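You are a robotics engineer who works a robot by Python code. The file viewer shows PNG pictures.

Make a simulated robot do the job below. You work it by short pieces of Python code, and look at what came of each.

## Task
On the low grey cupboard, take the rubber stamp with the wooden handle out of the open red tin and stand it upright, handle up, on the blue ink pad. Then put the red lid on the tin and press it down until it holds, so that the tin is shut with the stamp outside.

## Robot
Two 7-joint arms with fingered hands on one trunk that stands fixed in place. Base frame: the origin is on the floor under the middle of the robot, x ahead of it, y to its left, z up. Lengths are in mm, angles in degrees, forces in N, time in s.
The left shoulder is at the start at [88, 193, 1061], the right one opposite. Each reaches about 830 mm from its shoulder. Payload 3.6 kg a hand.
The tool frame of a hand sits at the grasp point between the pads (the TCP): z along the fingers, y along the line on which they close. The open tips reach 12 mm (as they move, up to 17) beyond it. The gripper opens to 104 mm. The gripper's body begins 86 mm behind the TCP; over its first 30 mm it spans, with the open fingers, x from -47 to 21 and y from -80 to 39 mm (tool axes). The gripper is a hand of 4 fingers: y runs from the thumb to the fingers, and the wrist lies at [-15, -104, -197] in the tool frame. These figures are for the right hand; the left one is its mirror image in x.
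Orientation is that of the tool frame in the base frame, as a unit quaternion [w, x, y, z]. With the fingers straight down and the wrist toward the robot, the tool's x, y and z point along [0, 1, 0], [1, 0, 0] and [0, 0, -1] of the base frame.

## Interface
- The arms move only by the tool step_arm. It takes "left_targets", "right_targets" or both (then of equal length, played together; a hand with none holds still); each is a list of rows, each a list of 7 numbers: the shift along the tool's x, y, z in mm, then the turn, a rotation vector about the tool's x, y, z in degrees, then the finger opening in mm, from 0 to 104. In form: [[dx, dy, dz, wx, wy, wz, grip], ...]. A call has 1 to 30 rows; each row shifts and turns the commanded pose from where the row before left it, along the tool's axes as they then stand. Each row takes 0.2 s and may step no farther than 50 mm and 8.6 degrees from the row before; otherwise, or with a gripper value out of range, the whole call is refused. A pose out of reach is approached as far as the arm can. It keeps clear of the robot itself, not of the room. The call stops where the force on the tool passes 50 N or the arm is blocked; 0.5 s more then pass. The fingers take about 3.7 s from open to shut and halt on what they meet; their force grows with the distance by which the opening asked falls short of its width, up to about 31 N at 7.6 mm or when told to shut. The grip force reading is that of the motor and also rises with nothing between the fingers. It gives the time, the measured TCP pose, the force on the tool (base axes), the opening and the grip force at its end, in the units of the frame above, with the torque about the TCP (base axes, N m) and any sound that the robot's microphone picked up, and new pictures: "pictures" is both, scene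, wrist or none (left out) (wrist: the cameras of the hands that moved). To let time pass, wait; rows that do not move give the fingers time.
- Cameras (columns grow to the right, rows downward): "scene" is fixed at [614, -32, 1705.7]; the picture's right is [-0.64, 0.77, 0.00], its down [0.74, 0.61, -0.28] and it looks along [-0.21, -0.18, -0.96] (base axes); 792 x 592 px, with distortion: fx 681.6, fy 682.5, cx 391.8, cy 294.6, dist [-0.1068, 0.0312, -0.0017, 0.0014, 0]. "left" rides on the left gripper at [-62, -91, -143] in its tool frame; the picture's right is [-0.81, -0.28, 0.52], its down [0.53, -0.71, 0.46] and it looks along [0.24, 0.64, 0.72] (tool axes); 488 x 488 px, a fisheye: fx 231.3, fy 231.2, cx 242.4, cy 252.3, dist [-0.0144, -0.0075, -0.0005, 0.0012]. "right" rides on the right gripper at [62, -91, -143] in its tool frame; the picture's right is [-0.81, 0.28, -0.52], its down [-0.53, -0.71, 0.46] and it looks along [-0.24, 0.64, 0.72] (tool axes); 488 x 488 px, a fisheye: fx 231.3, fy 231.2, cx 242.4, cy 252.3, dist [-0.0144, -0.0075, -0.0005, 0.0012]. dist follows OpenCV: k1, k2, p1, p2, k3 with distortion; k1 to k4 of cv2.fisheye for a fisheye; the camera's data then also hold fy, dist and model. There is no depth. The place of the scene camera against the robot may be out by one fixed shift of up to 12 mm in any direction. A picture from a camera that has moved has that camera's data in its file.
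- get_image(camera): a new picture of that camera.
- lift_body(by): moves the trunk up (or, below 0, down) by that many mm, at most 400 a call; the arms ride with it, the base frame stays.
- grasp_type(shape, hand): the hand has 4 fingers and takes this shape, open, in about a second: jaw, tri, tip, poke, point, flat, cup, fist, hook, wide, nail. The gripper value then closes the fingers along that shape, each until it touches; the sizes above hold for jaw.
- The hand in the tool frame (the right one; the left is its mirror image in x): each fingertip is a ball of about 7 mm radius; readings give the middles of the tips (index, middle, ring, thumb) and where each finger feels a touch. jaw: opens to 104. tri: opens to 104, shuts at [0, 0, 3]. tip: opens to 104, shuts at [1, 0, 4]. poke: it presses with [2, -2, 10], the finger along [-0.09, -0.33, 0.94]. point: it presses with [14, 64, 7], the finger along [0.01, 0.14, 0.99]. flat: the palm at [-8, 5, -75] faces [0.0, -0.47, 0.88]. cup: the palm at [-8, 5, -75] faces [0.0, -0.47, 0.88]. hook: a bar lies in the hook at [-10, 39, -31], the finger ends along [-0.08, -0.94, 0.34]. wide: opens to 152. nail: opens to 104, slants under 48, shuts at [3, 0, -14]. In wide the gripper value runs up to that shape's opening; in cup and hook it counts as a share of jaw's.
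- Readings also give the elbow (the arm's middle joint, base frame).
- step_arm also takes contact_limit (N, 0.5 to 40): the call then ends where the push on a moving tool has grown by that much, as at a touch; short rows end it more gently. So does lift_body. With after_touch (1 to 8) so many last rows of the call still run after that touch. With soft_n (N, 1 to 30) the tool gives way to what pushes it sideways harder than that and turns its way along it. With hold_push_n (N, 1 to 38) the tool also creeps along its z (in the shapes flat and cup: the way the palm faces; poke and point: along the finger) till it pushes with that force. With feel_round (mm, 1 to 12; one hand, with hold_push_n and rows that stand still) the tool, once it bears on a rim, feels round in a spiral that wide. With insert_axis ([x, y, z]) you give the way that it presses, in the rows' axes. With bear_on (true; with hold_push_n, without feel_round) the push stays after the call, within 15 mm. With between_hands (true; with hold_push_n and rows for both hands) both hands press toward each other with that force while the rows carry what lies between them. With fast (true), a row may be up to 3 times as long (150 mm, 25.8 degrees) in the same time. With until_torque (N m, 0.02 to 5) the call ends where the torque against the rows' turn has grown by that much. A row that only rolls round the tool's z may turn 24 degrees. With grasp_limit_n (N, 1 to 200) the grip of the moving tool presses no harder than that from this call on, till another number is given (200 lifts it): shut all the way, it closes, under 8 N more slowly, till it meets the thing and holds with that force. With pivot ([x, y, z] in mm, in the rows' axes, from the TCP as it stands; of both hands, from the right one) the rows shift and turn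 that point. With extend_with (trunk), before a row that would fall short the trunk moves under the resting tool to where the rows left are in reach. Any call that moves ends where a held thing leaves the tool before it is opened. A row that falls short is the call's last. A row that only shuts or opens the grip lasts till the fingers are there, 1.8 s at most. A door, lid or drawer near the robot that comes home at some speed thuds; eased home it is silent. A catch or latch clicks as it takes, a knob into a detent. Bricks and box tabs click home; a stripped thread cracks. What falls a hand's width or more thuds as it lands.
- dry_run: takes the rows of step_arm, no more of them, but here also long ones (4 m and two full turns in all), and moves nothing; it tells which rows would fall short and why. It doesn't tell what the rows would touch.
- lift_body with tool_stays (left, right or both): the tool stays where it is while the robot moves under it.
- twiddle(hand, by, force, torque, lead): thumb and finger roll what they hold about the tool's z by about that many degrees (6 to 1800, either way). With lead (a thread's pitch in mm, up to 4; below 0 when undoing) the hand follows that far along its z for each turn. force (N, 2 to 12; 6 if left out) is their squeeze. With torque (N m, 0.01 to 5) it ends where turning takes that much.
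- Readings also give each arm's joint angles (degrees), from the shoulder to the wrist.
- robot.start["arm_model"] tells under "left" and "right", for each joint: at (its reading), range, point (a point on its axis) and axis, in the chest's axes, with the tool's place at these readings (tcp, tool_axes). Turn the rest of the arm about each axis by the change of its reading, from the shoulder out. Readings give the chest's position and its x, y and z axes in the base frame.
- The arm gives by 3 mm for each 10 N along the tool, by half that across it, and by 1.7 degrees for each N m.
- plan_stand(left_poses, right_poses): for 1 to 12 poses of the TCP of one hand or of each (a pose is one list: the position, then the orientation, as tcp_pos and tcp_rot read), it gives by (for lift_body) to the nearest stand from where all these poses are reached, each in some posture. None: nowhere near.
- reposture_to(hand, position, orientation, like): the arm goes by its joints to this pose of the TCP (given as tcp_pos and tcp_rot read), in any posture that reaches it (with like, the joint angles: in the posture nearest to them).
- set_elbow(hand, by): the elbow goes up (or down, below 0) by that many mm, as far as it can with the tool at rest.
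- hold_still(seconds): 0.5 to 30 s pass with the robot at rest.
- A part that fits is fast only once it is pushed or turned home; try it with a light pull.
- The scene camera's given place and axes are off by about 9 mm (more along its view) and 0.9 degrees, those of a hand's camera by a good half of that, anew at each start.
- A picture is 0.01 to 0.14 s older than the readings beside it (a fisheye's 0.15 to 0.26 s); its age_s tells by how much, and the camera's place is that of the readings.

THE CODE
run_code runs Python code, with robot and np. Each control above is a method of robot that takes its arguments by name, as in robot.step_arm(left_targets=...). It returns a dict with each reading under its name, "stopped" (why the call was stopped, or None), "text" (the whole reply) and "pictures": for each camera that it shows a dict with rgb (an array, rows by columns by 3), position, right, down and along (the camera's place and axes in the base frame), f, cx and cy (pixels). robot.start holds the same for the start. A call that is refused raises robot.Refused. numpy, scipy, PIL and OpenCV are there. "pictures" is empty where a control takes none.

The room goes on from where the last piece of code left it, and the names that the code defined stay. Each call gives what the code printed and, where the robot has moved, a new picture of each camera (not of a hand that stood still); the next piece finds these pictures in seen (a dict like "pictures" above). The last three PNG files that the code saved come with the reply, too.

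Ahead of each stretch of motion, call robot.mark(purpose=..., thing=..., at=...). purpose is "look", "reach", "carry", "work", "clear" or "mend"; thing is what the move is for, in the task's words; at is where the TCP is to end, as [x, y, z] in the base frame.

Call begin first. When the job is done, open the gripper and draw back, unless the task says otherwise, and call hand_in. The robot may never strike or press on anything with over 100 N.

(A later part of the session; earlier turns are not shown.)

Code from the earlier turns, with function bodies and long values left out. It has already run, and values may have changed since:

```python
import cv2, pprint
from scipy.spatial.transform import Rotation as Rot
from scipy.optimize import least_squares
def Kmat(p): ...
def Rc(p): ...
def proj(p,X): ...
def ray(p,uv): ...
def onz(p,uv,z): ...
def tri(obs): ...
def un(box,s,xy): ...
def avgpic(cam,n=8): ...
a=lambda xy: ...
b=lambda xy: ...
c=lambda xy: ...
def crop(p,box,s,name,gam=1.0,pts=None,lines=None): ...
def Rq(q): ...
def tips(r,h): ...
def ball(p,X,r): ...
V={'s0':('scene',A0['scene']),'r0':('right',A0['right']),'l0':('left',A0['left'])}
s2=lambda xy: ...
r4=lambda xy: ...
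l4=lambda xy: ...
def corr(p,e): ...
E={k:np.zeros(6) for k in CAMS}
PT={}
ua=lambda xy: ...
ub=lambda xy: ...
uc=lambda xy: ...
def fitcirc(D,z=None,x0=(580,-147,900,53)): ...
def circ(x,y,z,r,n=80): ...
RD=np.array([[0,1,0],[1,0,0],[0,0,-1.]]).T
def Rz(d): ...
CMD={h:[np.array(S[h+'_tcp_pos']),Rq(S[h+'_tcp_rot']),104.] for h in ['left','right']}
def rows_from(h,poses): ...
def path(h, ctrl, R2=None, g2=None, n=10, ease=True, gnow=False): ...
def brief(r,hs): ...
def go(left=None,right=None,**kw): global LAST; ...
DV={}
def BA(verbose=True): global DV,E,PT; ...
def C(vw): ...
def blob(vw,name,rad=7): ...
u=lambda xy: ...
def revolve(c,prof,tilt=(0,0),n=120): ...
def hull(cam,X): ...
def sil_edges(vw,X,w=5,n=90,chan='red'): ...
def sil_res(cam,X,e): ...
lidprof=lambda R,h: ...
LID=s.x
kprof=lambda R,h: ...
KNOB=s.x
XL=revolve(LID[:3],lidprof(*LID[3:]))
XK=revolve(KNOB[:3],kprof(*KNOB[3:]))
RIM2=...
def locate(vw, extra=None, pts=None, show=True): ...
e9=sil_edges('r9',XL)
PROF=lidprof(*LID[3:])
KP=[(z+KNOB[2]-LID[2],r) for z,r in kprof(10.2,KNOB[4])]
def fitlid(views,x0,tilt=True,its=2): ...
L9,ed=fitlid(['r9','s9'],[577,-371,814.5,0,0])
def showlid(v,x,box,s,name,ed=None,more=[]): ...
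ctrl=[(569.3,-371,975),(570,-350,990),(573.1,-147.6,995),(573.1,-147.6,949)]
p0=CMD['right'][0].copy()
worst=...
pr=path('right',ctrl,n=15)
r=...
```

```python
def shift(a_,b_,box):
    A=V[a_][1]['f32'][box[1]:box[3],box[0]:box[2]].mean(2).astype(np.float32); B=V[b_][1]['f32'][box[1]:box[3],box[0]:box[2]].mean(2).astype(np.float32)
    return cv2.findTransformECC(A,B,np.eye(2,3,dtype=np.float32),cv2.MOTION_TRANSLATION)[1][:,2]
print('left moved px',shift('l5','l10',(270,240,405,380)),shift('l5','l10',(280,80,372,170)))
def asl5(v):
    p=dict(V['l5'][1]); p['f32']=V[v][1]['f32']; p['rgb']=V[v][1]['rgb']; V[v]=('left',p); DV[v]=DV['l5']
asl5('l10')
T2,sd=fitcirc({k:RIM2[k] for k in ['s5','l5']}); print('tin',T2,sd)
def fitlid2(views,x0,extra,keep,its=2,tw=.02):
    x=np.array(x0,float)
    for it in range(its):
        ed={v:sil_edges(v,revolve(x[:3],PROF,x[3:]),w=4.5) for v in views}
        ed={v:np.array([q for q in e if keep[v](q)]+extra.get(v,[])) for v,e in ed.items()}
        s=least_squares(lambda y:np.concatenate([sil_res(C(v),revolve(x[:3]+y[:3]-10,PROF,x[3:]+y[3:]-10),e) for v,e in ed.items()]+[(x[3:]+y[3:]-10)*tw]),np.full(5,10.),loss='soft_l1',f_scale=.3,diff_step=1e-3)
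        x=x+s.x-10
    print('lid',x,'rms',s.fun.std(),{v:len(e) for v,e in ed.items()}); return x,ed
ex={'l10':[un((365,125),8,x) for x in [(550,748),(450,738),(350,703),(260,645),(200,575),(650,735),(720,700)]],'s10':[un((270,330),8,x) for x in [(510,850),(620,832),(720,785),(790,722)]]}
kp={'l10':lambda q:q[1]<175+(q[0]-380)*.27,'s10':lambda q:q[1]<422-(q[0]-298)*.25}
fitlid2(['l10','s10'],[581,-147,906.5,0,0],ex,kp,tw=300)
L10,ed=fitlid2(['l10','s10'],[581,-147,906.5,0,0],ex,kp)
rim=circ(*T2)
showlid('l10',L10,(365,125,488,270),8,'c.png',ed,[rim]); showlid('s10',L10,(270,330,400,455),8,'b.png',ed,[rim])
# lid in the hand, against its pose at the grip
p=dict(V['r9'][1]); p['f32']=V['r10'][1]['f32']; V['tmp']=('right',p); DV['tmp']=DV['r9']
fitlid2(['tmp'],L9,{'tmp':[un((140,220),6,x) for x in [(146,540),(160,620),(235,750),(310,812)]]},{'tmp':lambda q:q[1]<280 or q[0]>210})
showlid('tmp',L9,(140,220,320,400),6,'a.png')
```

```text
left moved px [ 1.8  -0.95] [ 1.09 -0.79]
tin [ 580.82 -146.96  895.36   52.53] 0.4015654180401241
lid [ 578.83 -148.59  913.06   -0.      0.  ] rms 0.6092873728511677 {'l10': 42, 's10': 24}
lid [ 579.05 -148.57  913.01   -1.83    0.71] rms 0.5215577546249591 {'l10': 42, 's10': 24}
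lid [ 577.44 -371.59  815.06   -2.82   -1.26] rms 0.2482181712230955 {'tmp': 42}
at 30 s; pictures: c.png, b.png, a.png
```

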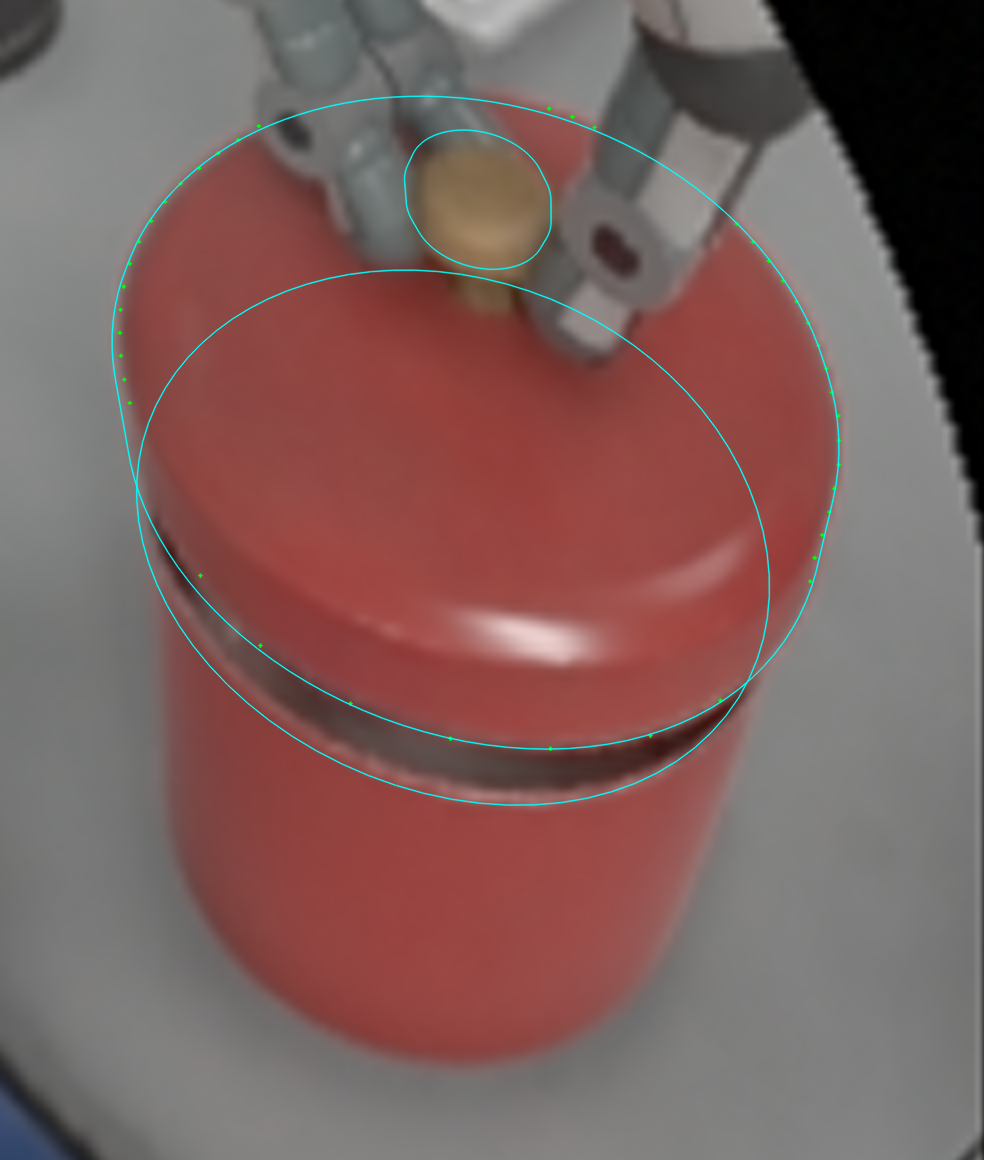

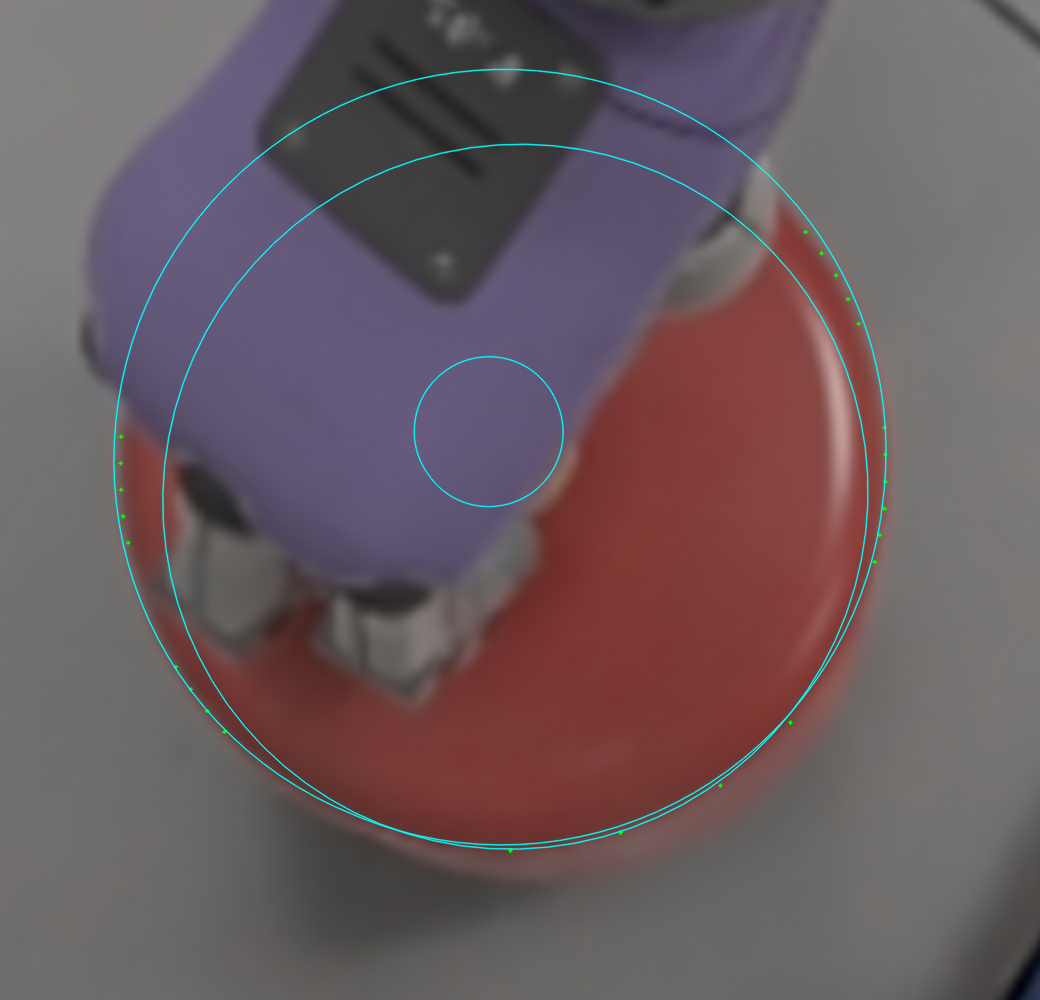

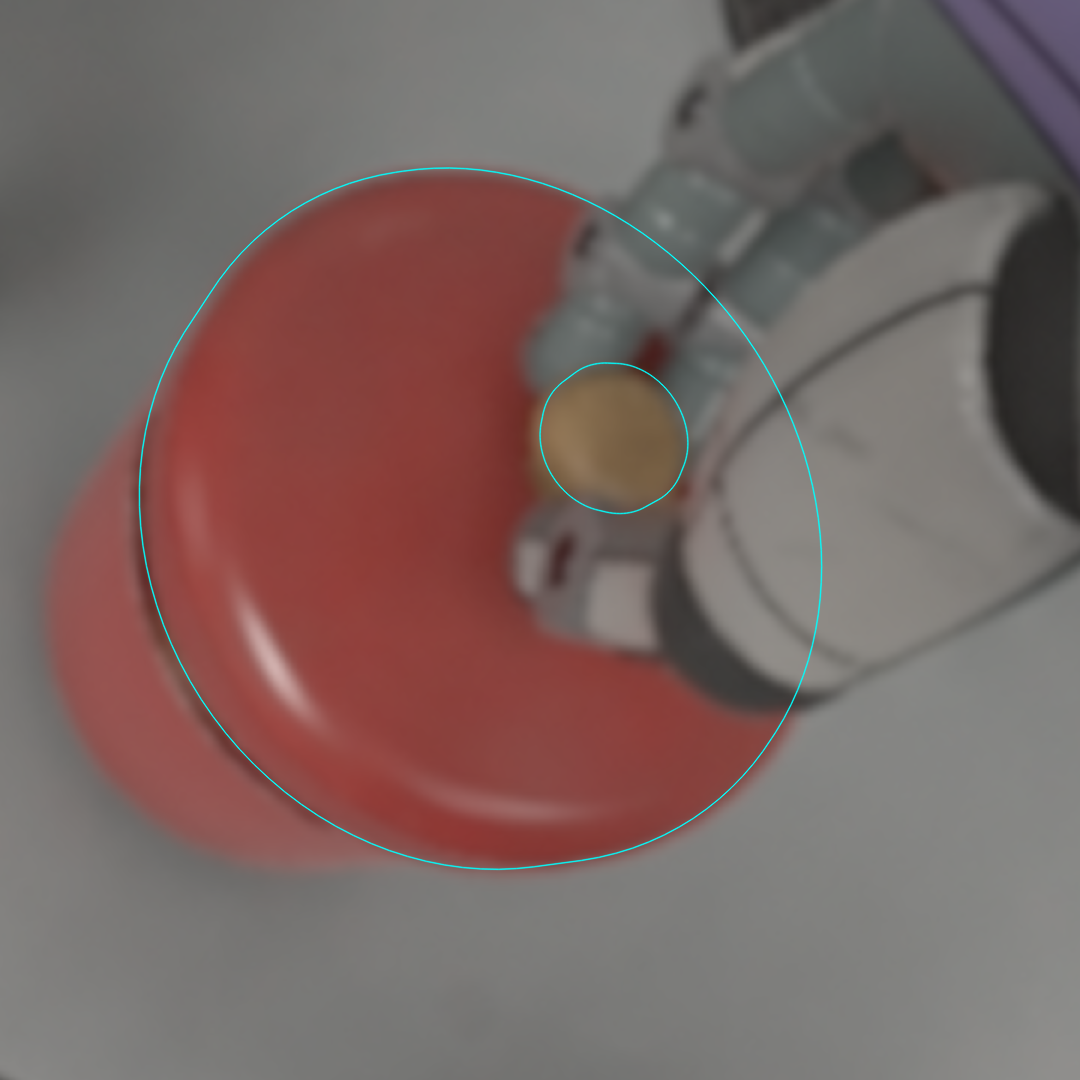

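```python
def track(ref,v,X,h=12):
    p=dict(V[ref][1]); p['f32']=V[v][1]['f32']; p['rgb']=V[v][1]['rgb']; V[v]=(V[ref][0],p)
    q=proj(C(ref),X); uv=np.array([x+shift(ref,v,(int(x[0])-h,int(x[1])-h,int(x[0])+h,int(x[1])+h)) for x in q])
    s=least_squares(lambda d:np.r_[((proj(corr(p,E[V[v][0]]+DV[ref]+d),X)-uv)/.1).ravel(),d/[2,2,2,.3,.3,.3]],np.zeros(6),loss='soft_l1')
    DV[v]=DV[ref]+s.x; print(v,s.x,s.fun.std())
XT=np.array([PT[n] for n in ['pad1','pad2','pad3','lidc1','lidc2','pa1','pa4','door','cupT','cupB']])
track('l5','l10',XT,16)
L10a,_=fitlid2(['l10','s10'],[581,-147,906.5,0,0],ex,kp,tw=300)
L10,ed=fitlid2(['l10','s10'],[581,-147,906.5,0,0],ex,kp)
showlid('l10',L10,(365,125,488,270),8,'c.png',ed,[rim]); showlid('s10',L10,(270,330,400,455),8,'b.png',ed,[rim])
crop(V['r10'][1],(0,105,290,380),5,'a.png',.7,pts=proj(C('r10'),list(PT.values())))
```

```text
l10 [-1.74  1.04  1.01 -0.08 -0.08 -0.04] 0.6935420683433184
lid [ 580.09 -147.39  911.76   -0.     -0.  ] rms 0.47356343177543664 {'l10': 42, 's10': 27}
lid [ 580.38 -147.64  911.28   -2.1    -0.72] rms 0.2755770433606586 {'l10': 41, 's10': 24}
at 30 s; pictures: c.png, b.png, a.png
```

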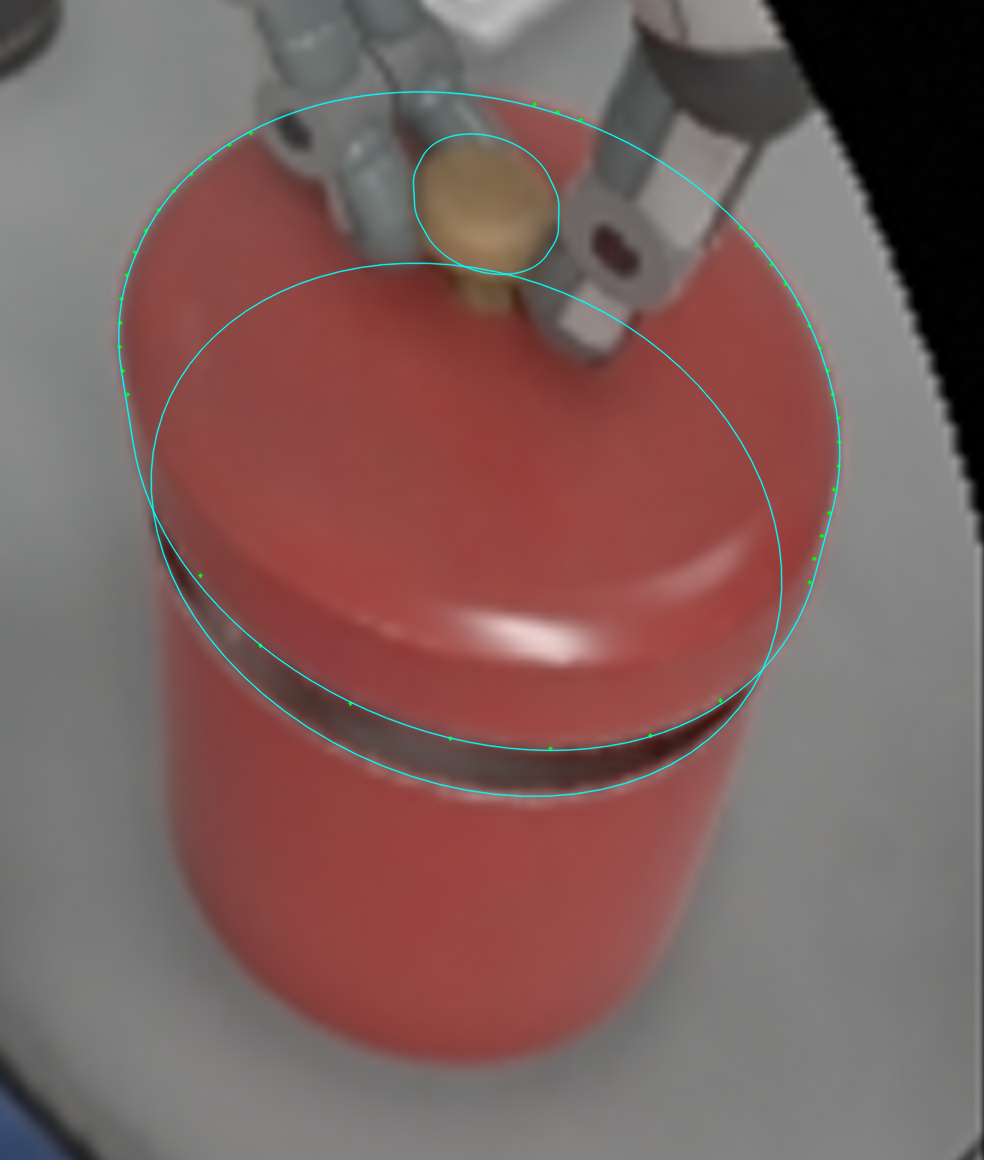

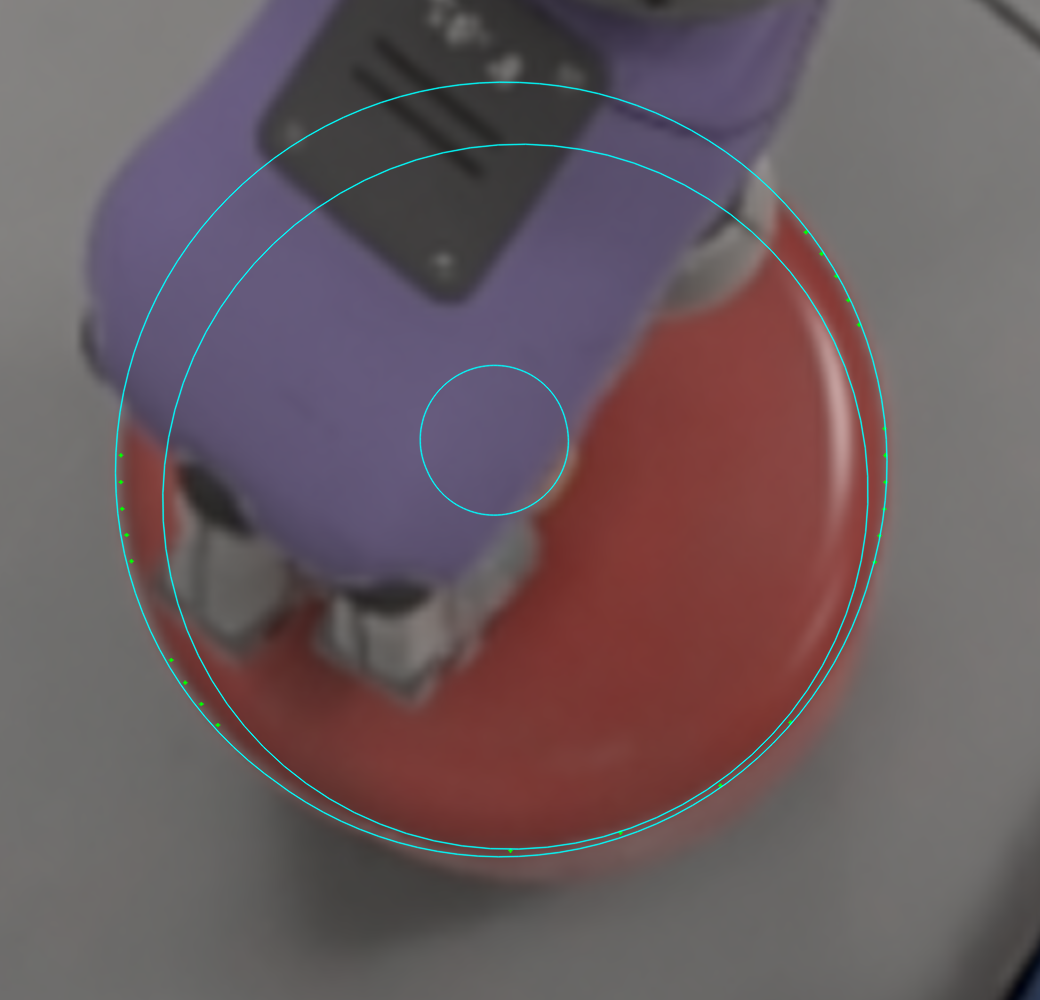

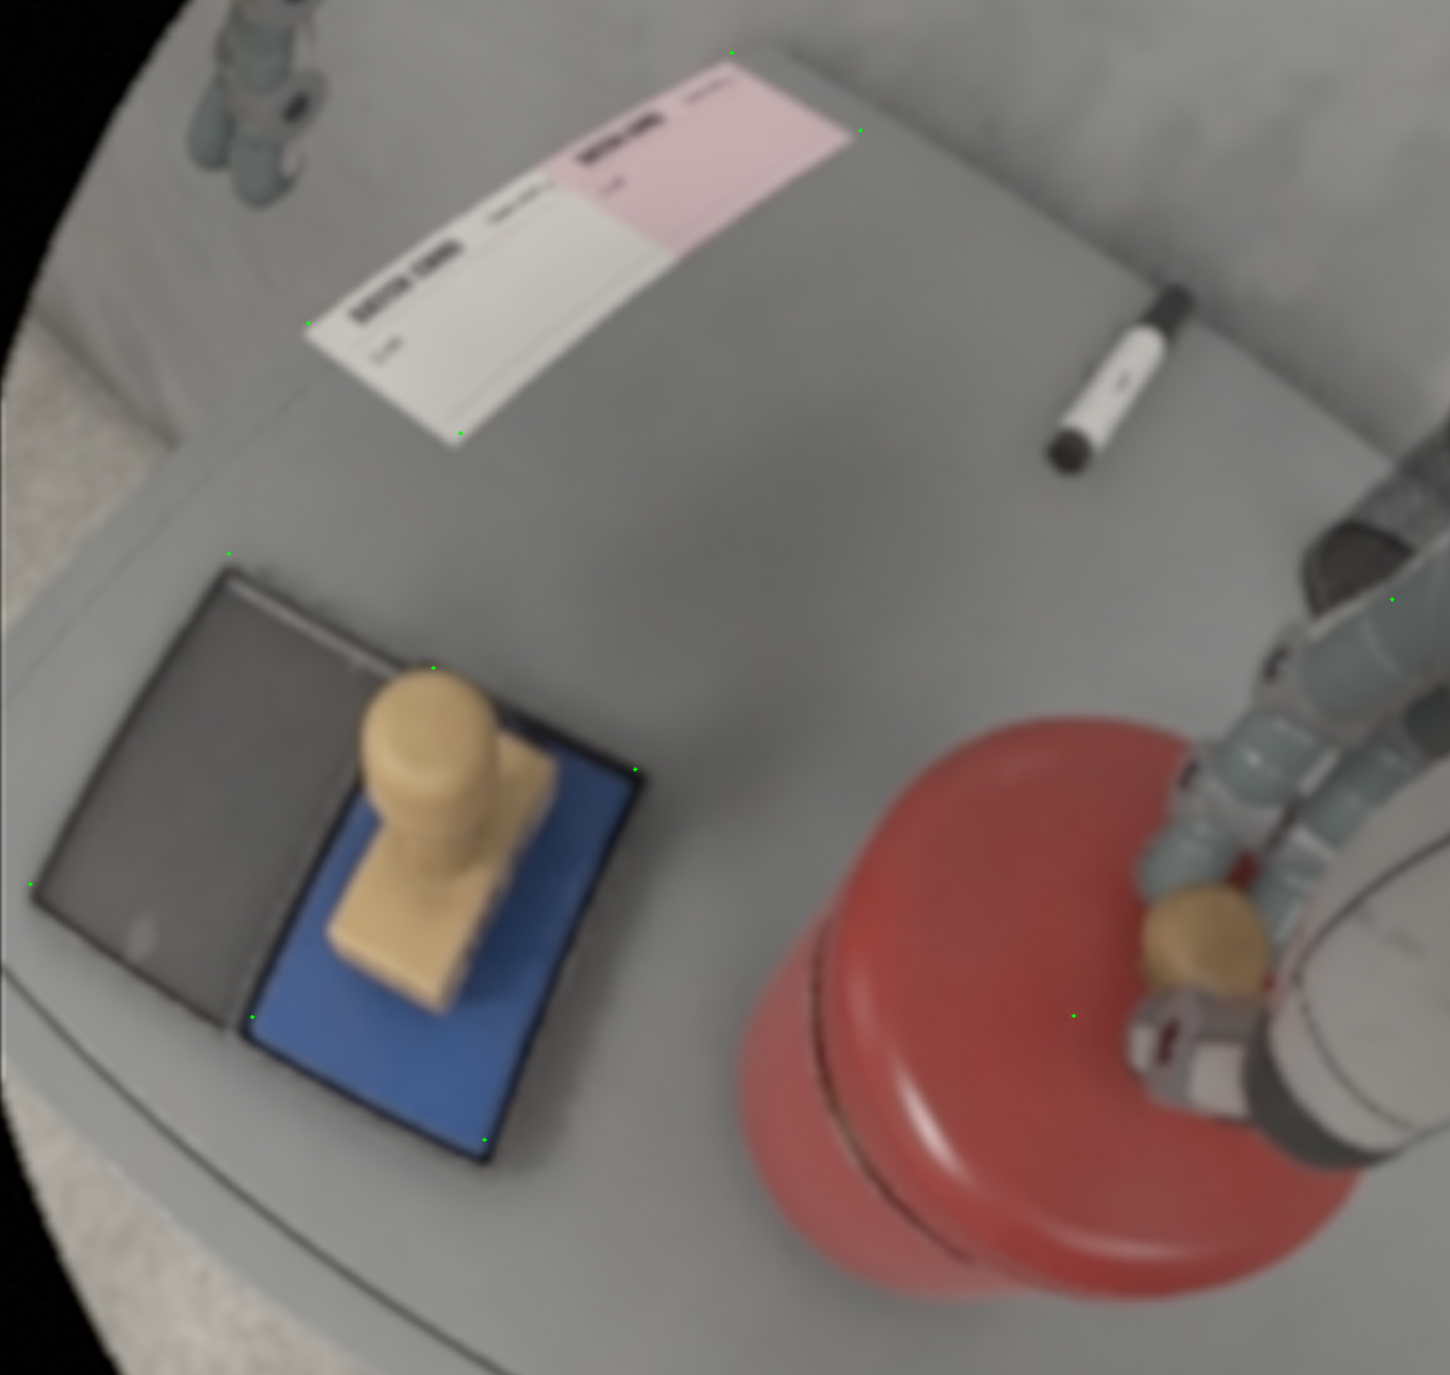

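```python
RL=Rot.from_rotvec(np.radians([1.,.4,0])).as_matrix()@RD
robot.mark(purpose='carry',thing='red lid',at=[573.8,-147.6,922])
ps=[[np.array([573.8,-147.6,z]),RL,0.] for z in [945,941,938,935.5,933,931,929,927,925,923,921,919,917]]
r=go(right=ps,contact_limit=4); print(r['text'][-400:])
V['r11']=('right',avgpic('right',6)); V['s11']=('scene',avgpic('scene',6)); V['l11']=('left',avgpic('left',8))
track('l10','l11',XT,16)
crop(V['r11'][1],(130,220,310,400),6,'a.png',.7)
crop(V['s11'][1],(270,330,400,455),8,'b.png',.7,lines=[proj(C('s11'),rim)])
crop(V['l11'][1],(365,125,488,270),8,'c.png',.7,lines=[proj(C('l11'),rim)])
```

```text
t 33.0 stopped: stopped in row 13 (right hand): the force on the tool changed by as much as was asked; the commanded pose now lies on the row's line, as far along as the tool got
right {'tcp_pos': [574.7, -147.3, 925.6], 'tcp_rot': [-0.008, 0.707, 0.708, 0.006], 'wrist_force': [0.5, -0.3, 0.8], 'moment': [0.01, -0.03, 0.01], 'finger_gap': 15.4, 'grasp_force': 14.7, 'shape': 'tri', 'fingertips': [[9.7, 17.0, 3.5], [-8.5, 14.7, 3.0], [-25.3, -4.2, -66.2], [0.0, -9.7, 2.3]], 'touch': [[6.8, 14.9, 3.0], [-7.3, 12.8, 2.4], None, [0.6, -7.8, 2.9]], 'joint angles': [119.0, 47.0, -71.2, 111.0, -120.4, 86.4, -119.4], 'elbow': [321.2, -404.3, 1046.9]}
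right joints allow a turn about the tool's z of [150.0, -40.0]
trunk travel left (down, up) [-289.0, 247.0]
chest position [71.9, -1.2, 1071.7]
chest axes [[0.8216, 0.0, -0.5701], [0.0, 1.0, 0.0], [0.5701, 0.0, 0.8216]]
stopped in row 13 (right hand) the force on the tool changed by as much as was asked; the commanded pose now lies on the row's line, as far along as the tool got
04.3, 1046.9]
right joints allow a turn about the tool's z of: [150.0, -40.0]
trunk travel left (down, up): [-289.0, 247.0]
chest position: [71.9, -1.2, 1071.7]
chest axes: [[0.8216, 0.0, -0.5701], [0.0, 1.0, 0.0], [0.5701, 0.0, 0.8216]]
stopped in row 13 (right hand): the force on the tool changed by as much as was asked; the commanded pose now lies on the row's line, as far along as the tool got
l11 [-0.05 -0.14  0.23 -0.02  0.03  0.  ] 0.3762794798778597
at 33 s; pictures: scene, right, a.png, b.png, c.png
```

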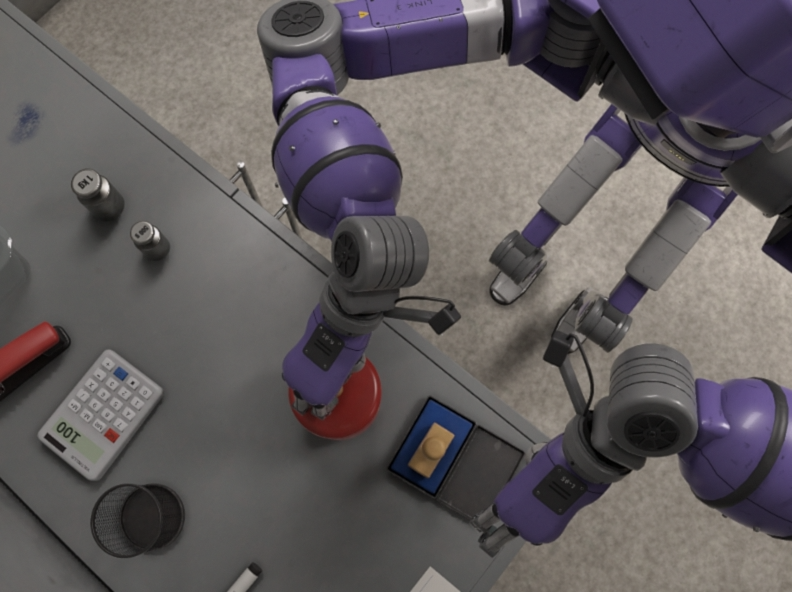

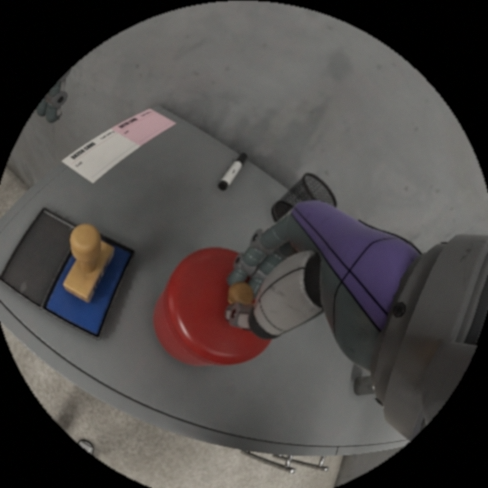

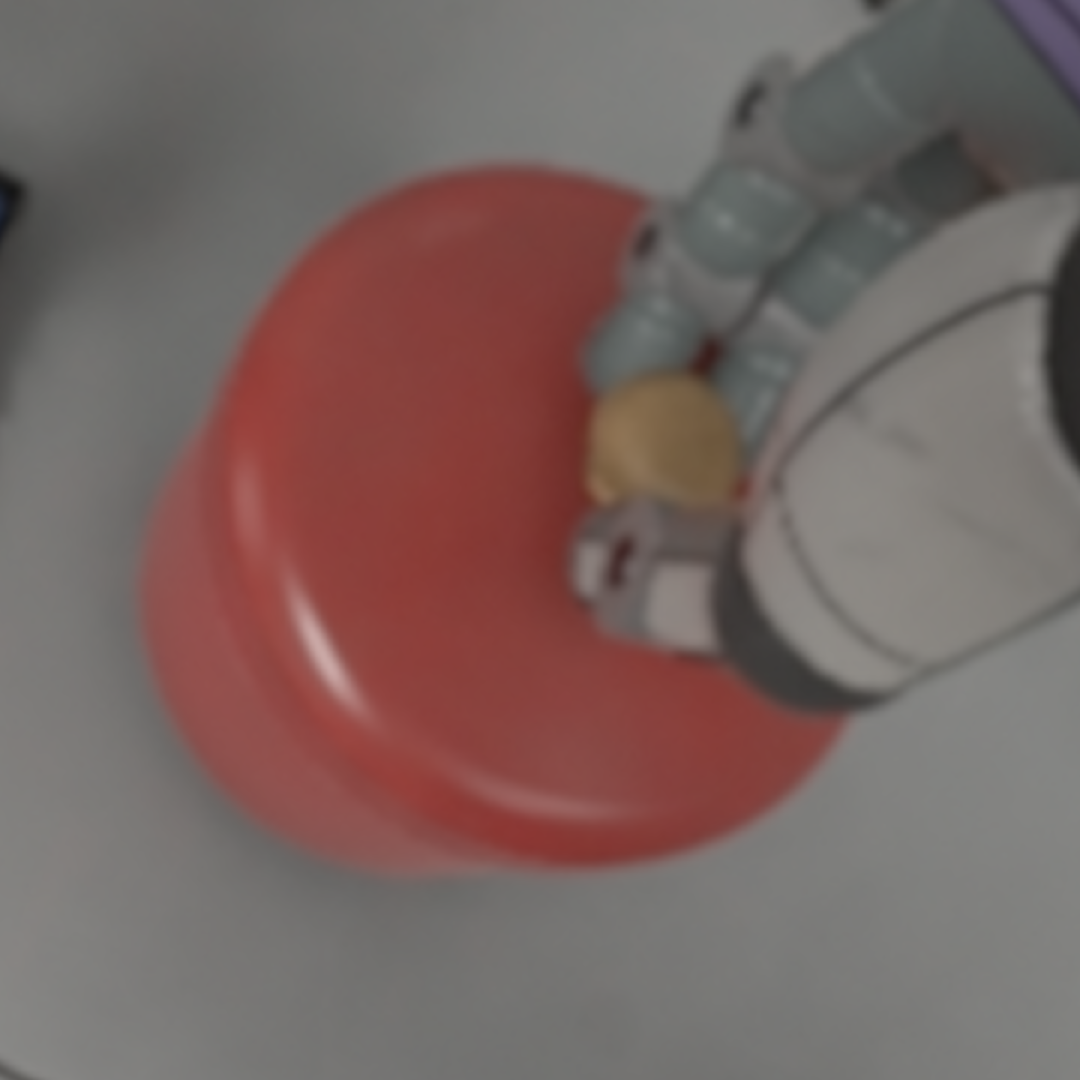

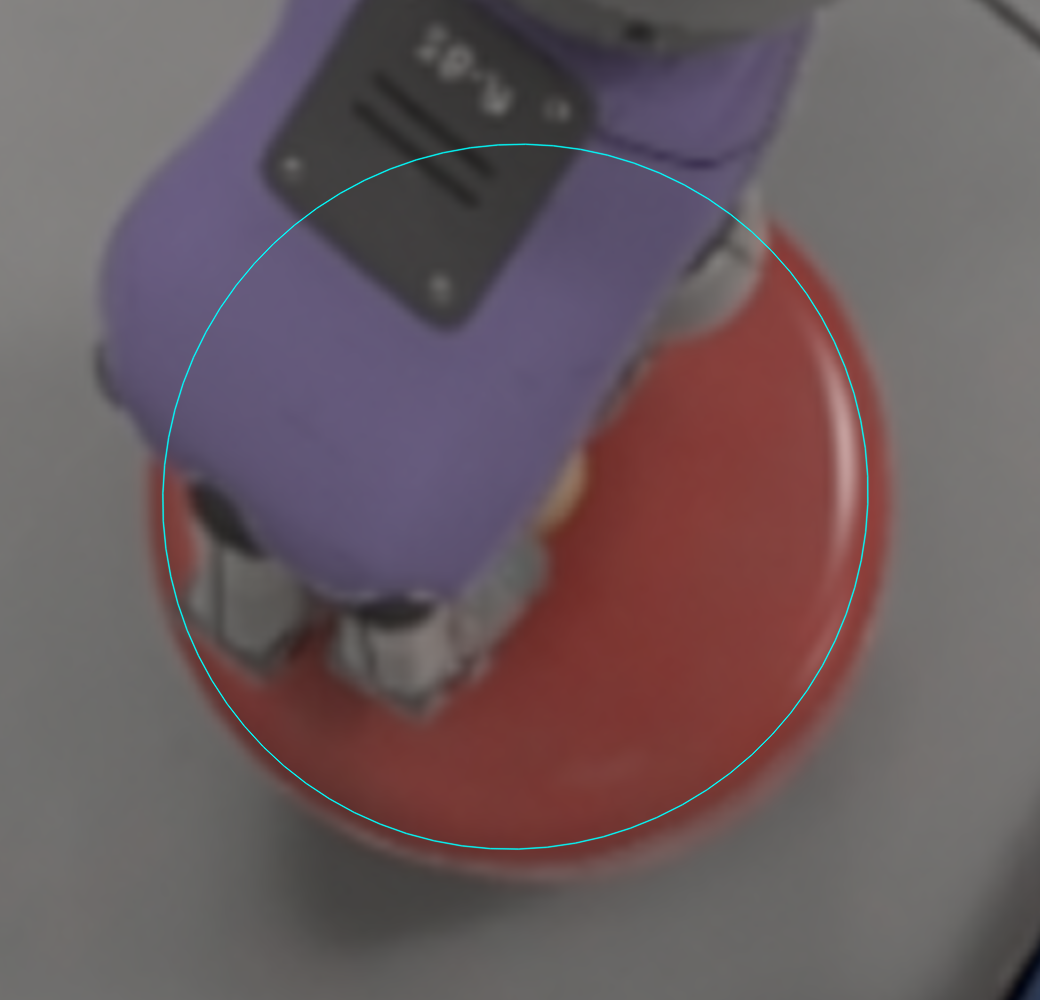

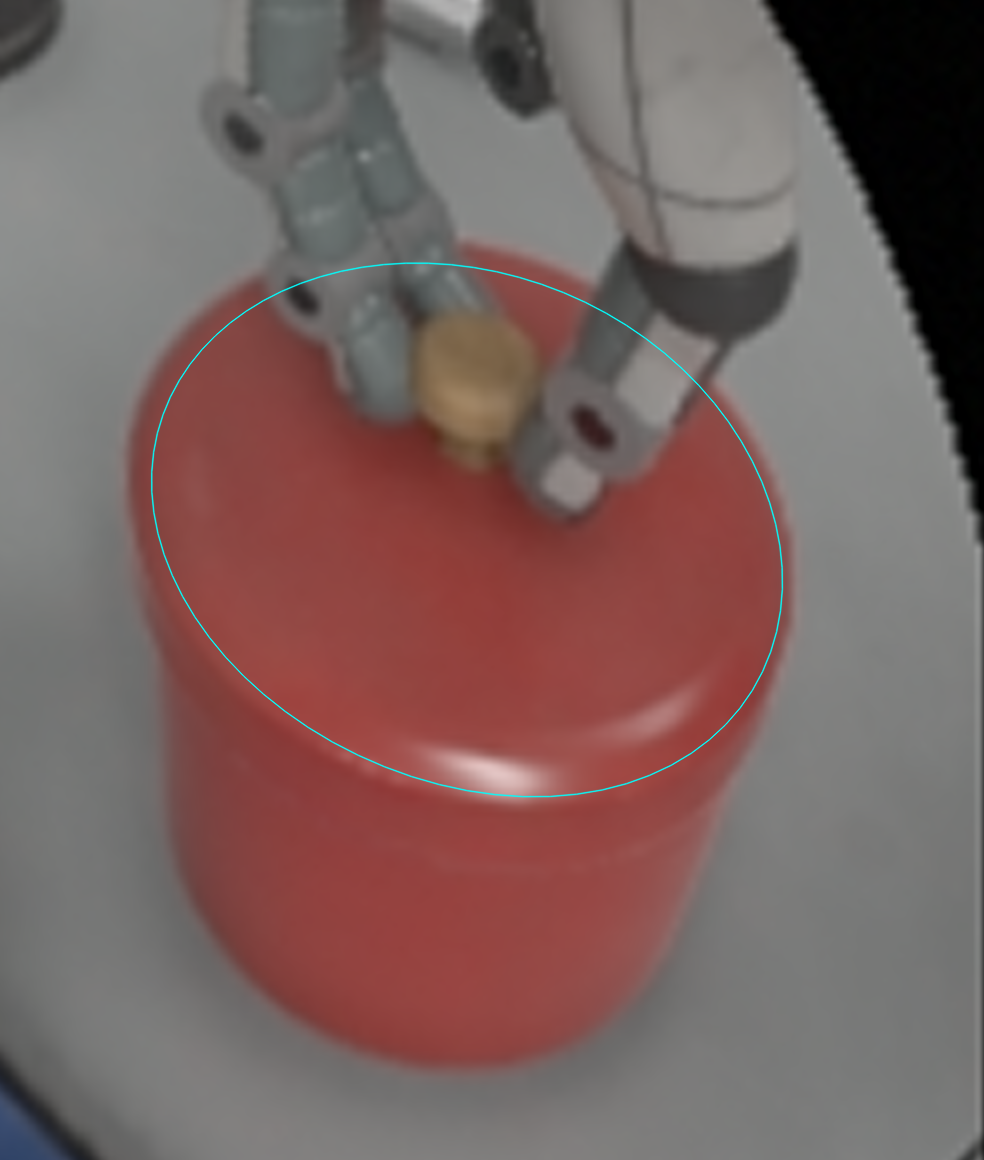

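```python
def sounds(r): return [l for l in r['text'].split('\n') if not l.startswith(('left','right','clock','trunk','chest'))]
print(sounds(r))
CMD['right'][0]=np.array([573.8,-147.6,925.])
robot.mark(purpose='work',thing='red lid',at=[573.8,-147.6,919])
z=925.; LOG=[]
for dz in [6,4,3,3]:
    n=int(np.ceil(dz/2)); ps=[[np.array([573.8,-147.6,z-dz*(i+1)/n]),RL,0.] for i in range(n)]; z-=dz
    r=robot.step_arm(right_targets=rows_from('right',ps)); CMD['right']=list(ps[-1])
    print(z,r['clock'],r['right_tcp_pos'],r['right_wrist_force'],r['right_moment'],r['right_finger_gap'],r['right_fingertips'],r.get('right_touch'),r['stopped'],sounds(r))
    LOG.append(avgpic('left',3))
    if r['stopped'] or r['right_wrist_force'][2]>24 or sounds(r): break
V['r12']=('right',avgpic('right',3)); V['s12']=('scene',avgpic('scene',3)); V['l12']=('left',avgpic('left',6))
track('l10','l12',XT,16)
crop(V['r12'][1],(130,220,310,400),6,'a.png',.7)
crop(V['l12'][1],(365,125,488,270),8,'c.png',.7,lines=[proj(C('l12'),rim)])
```

```text
["stopped in row 13 (right hand): the force on the tool changed by as much as was asked; the commanded pose now lies on the row's line, as far along as the tool got"]
919.0 33.6 [575.6, -146.7, 923.1] [-1.1, -1.9, 7.8] [0.01, 0.16, 0.03] 16.3 [[9.7, 17.0, 3.5], [-8.5, 14.7, 3.0], [-25.3, -4.2, -66.2], [0.0, -9.7, 2.3]] [[6.1, 16.0, 3.9], [-7.6, 12.0, 2.5], None, [2.1, -9.1, 4.9]] None ['heard: snap']
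l12 [-0.28  0.06 -0.63  0.    0.03  0.  ] 0.501135252933037
at 34 s; pictures: scene, a.png, c.png
```

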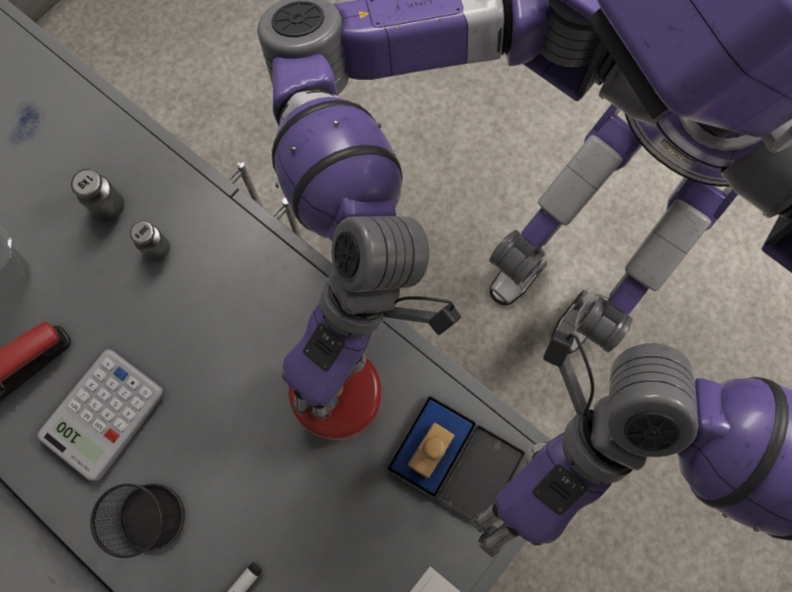

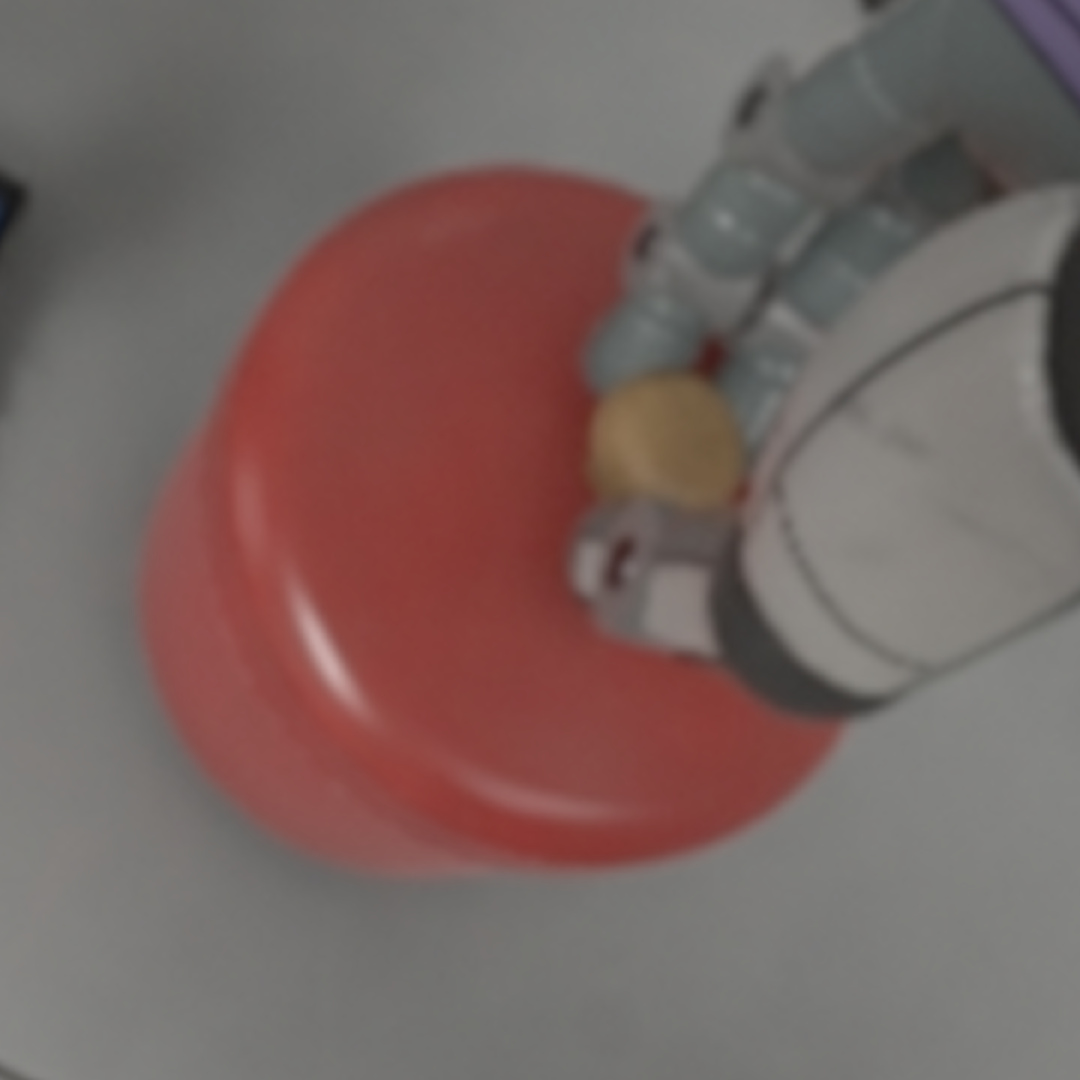

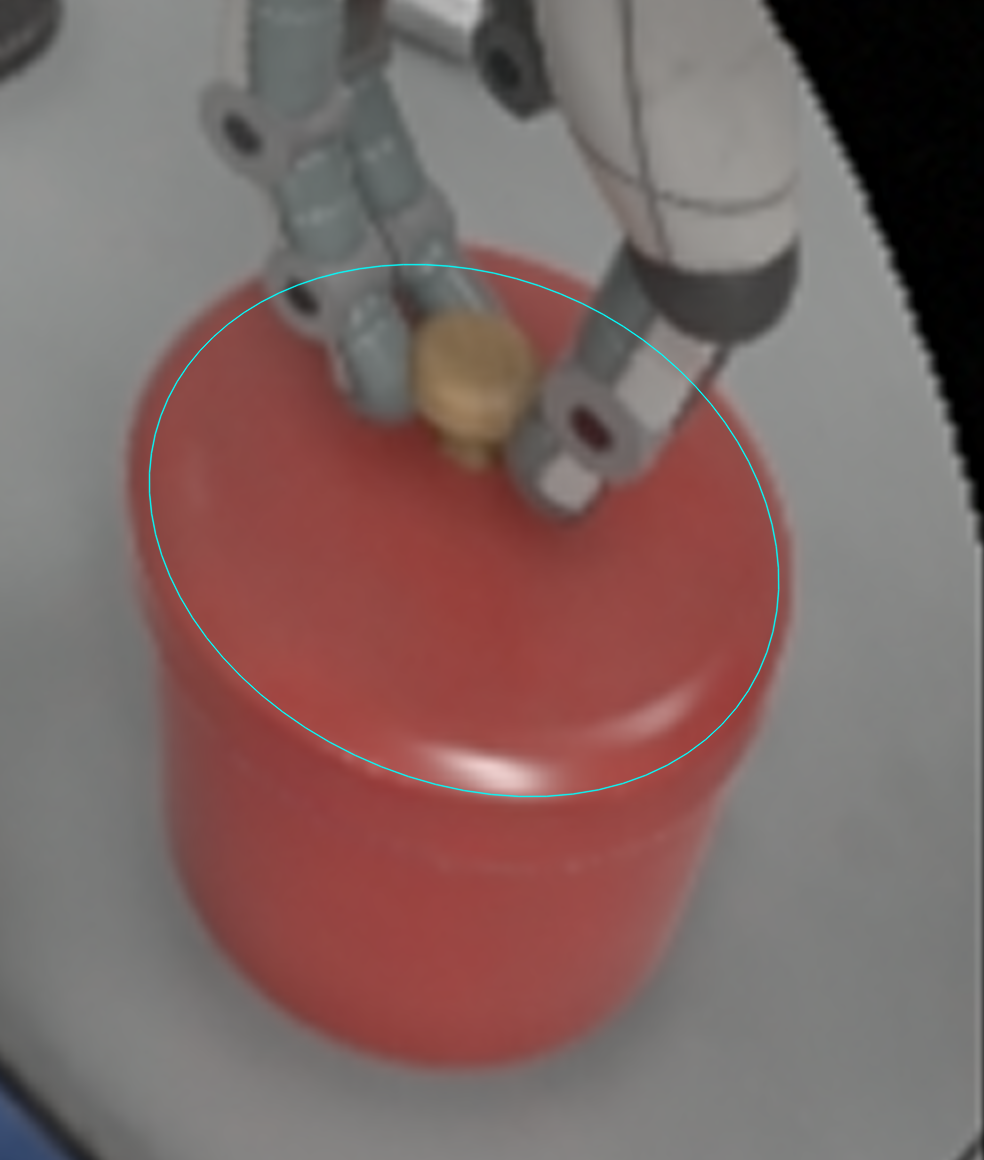

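```python
robot.mark(purpose='work',thing='red lid',at=[573.8,-147.6,929.5])
r=go(right=[[np.array([573.8,-147.6,z]),RL,0.] for z in [922,925,927,928.5,929.5,929.5,929.5,929.5]]); print(sounds(r))
V['r13']=('right',avgpic('right',6)); V['l13']=('left',avgpic('left',6))
print('bg',shift('l11','l13',(270,240,405,380)),'tin bottom',shift('l11','l13',(385,235,455,266)),'lid',shift('l11','l13',(372,150,400,195)),shift('l11','l13',(410,208,460,232)))
print('right: tin bottom',shift('r11','r13',(145,295,200,375)),'pad',shift('r11','r13',(85,240,140,340)))
crop(V['r13'][1],(130,220,310,400),6,'a.png',.7)
crop(V['l13'][1],(365,125,488,270),8,'c.png',.7)
```

```text
t 35.3 stopped: None
right {'tcp_pos': [574.5, -147.2, 929.4], 'tcp_rot': [-0.008, 0.707, 0.708, 0.005], 'wrist_force': [-0.7, 0.0, 0.0], 'mean force': [-0.15, 0.13, -0.82], 'moment': [-0.01, -0.02, -0.01], 'finger_gap': 16.4, 'grasp_force': 15.5, 'shape': 'tri', 'fingertips': [[9.7, 17.0, 3.5], [-8.5, 14.7, 3.0], [-25.3, -4.2, -66.2], [0.0, -9.7, 2.3]], 'touch': [[5.6, 15.5, 4.0], [-7.3, 11.2, 2.6], None, [1.6, -8.1, 1.6]], 'joint angles': [119.4, 46.9, -70.9, 111.0, -120.0, 86.9, -119.5], 'elbow': [323.4, -400.9, 1048.8]}
right joints allow a turn about the tool's z of [150.0, -40.0]
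trunk travel left (down, up) [-289.0, 247.0]
chest position [71.8, 0.0, 1071.7]
chest axes [[0.8214, 0.0, -0.5704], [0.0, 1.0, 0.0], [0.5704, 0.0, 0.8214]]
heard pop
['heard: pop']
bg [-0.1  -0.07] tin bottom [-0.27  0.03] lid [ 0.4  -2.32] [ 1.01 -2.12]
right: tin bottom [0.2  0.31] pad [0.32 1.46]
at 35 s; pictures: scene, right, a.png, c.png
```

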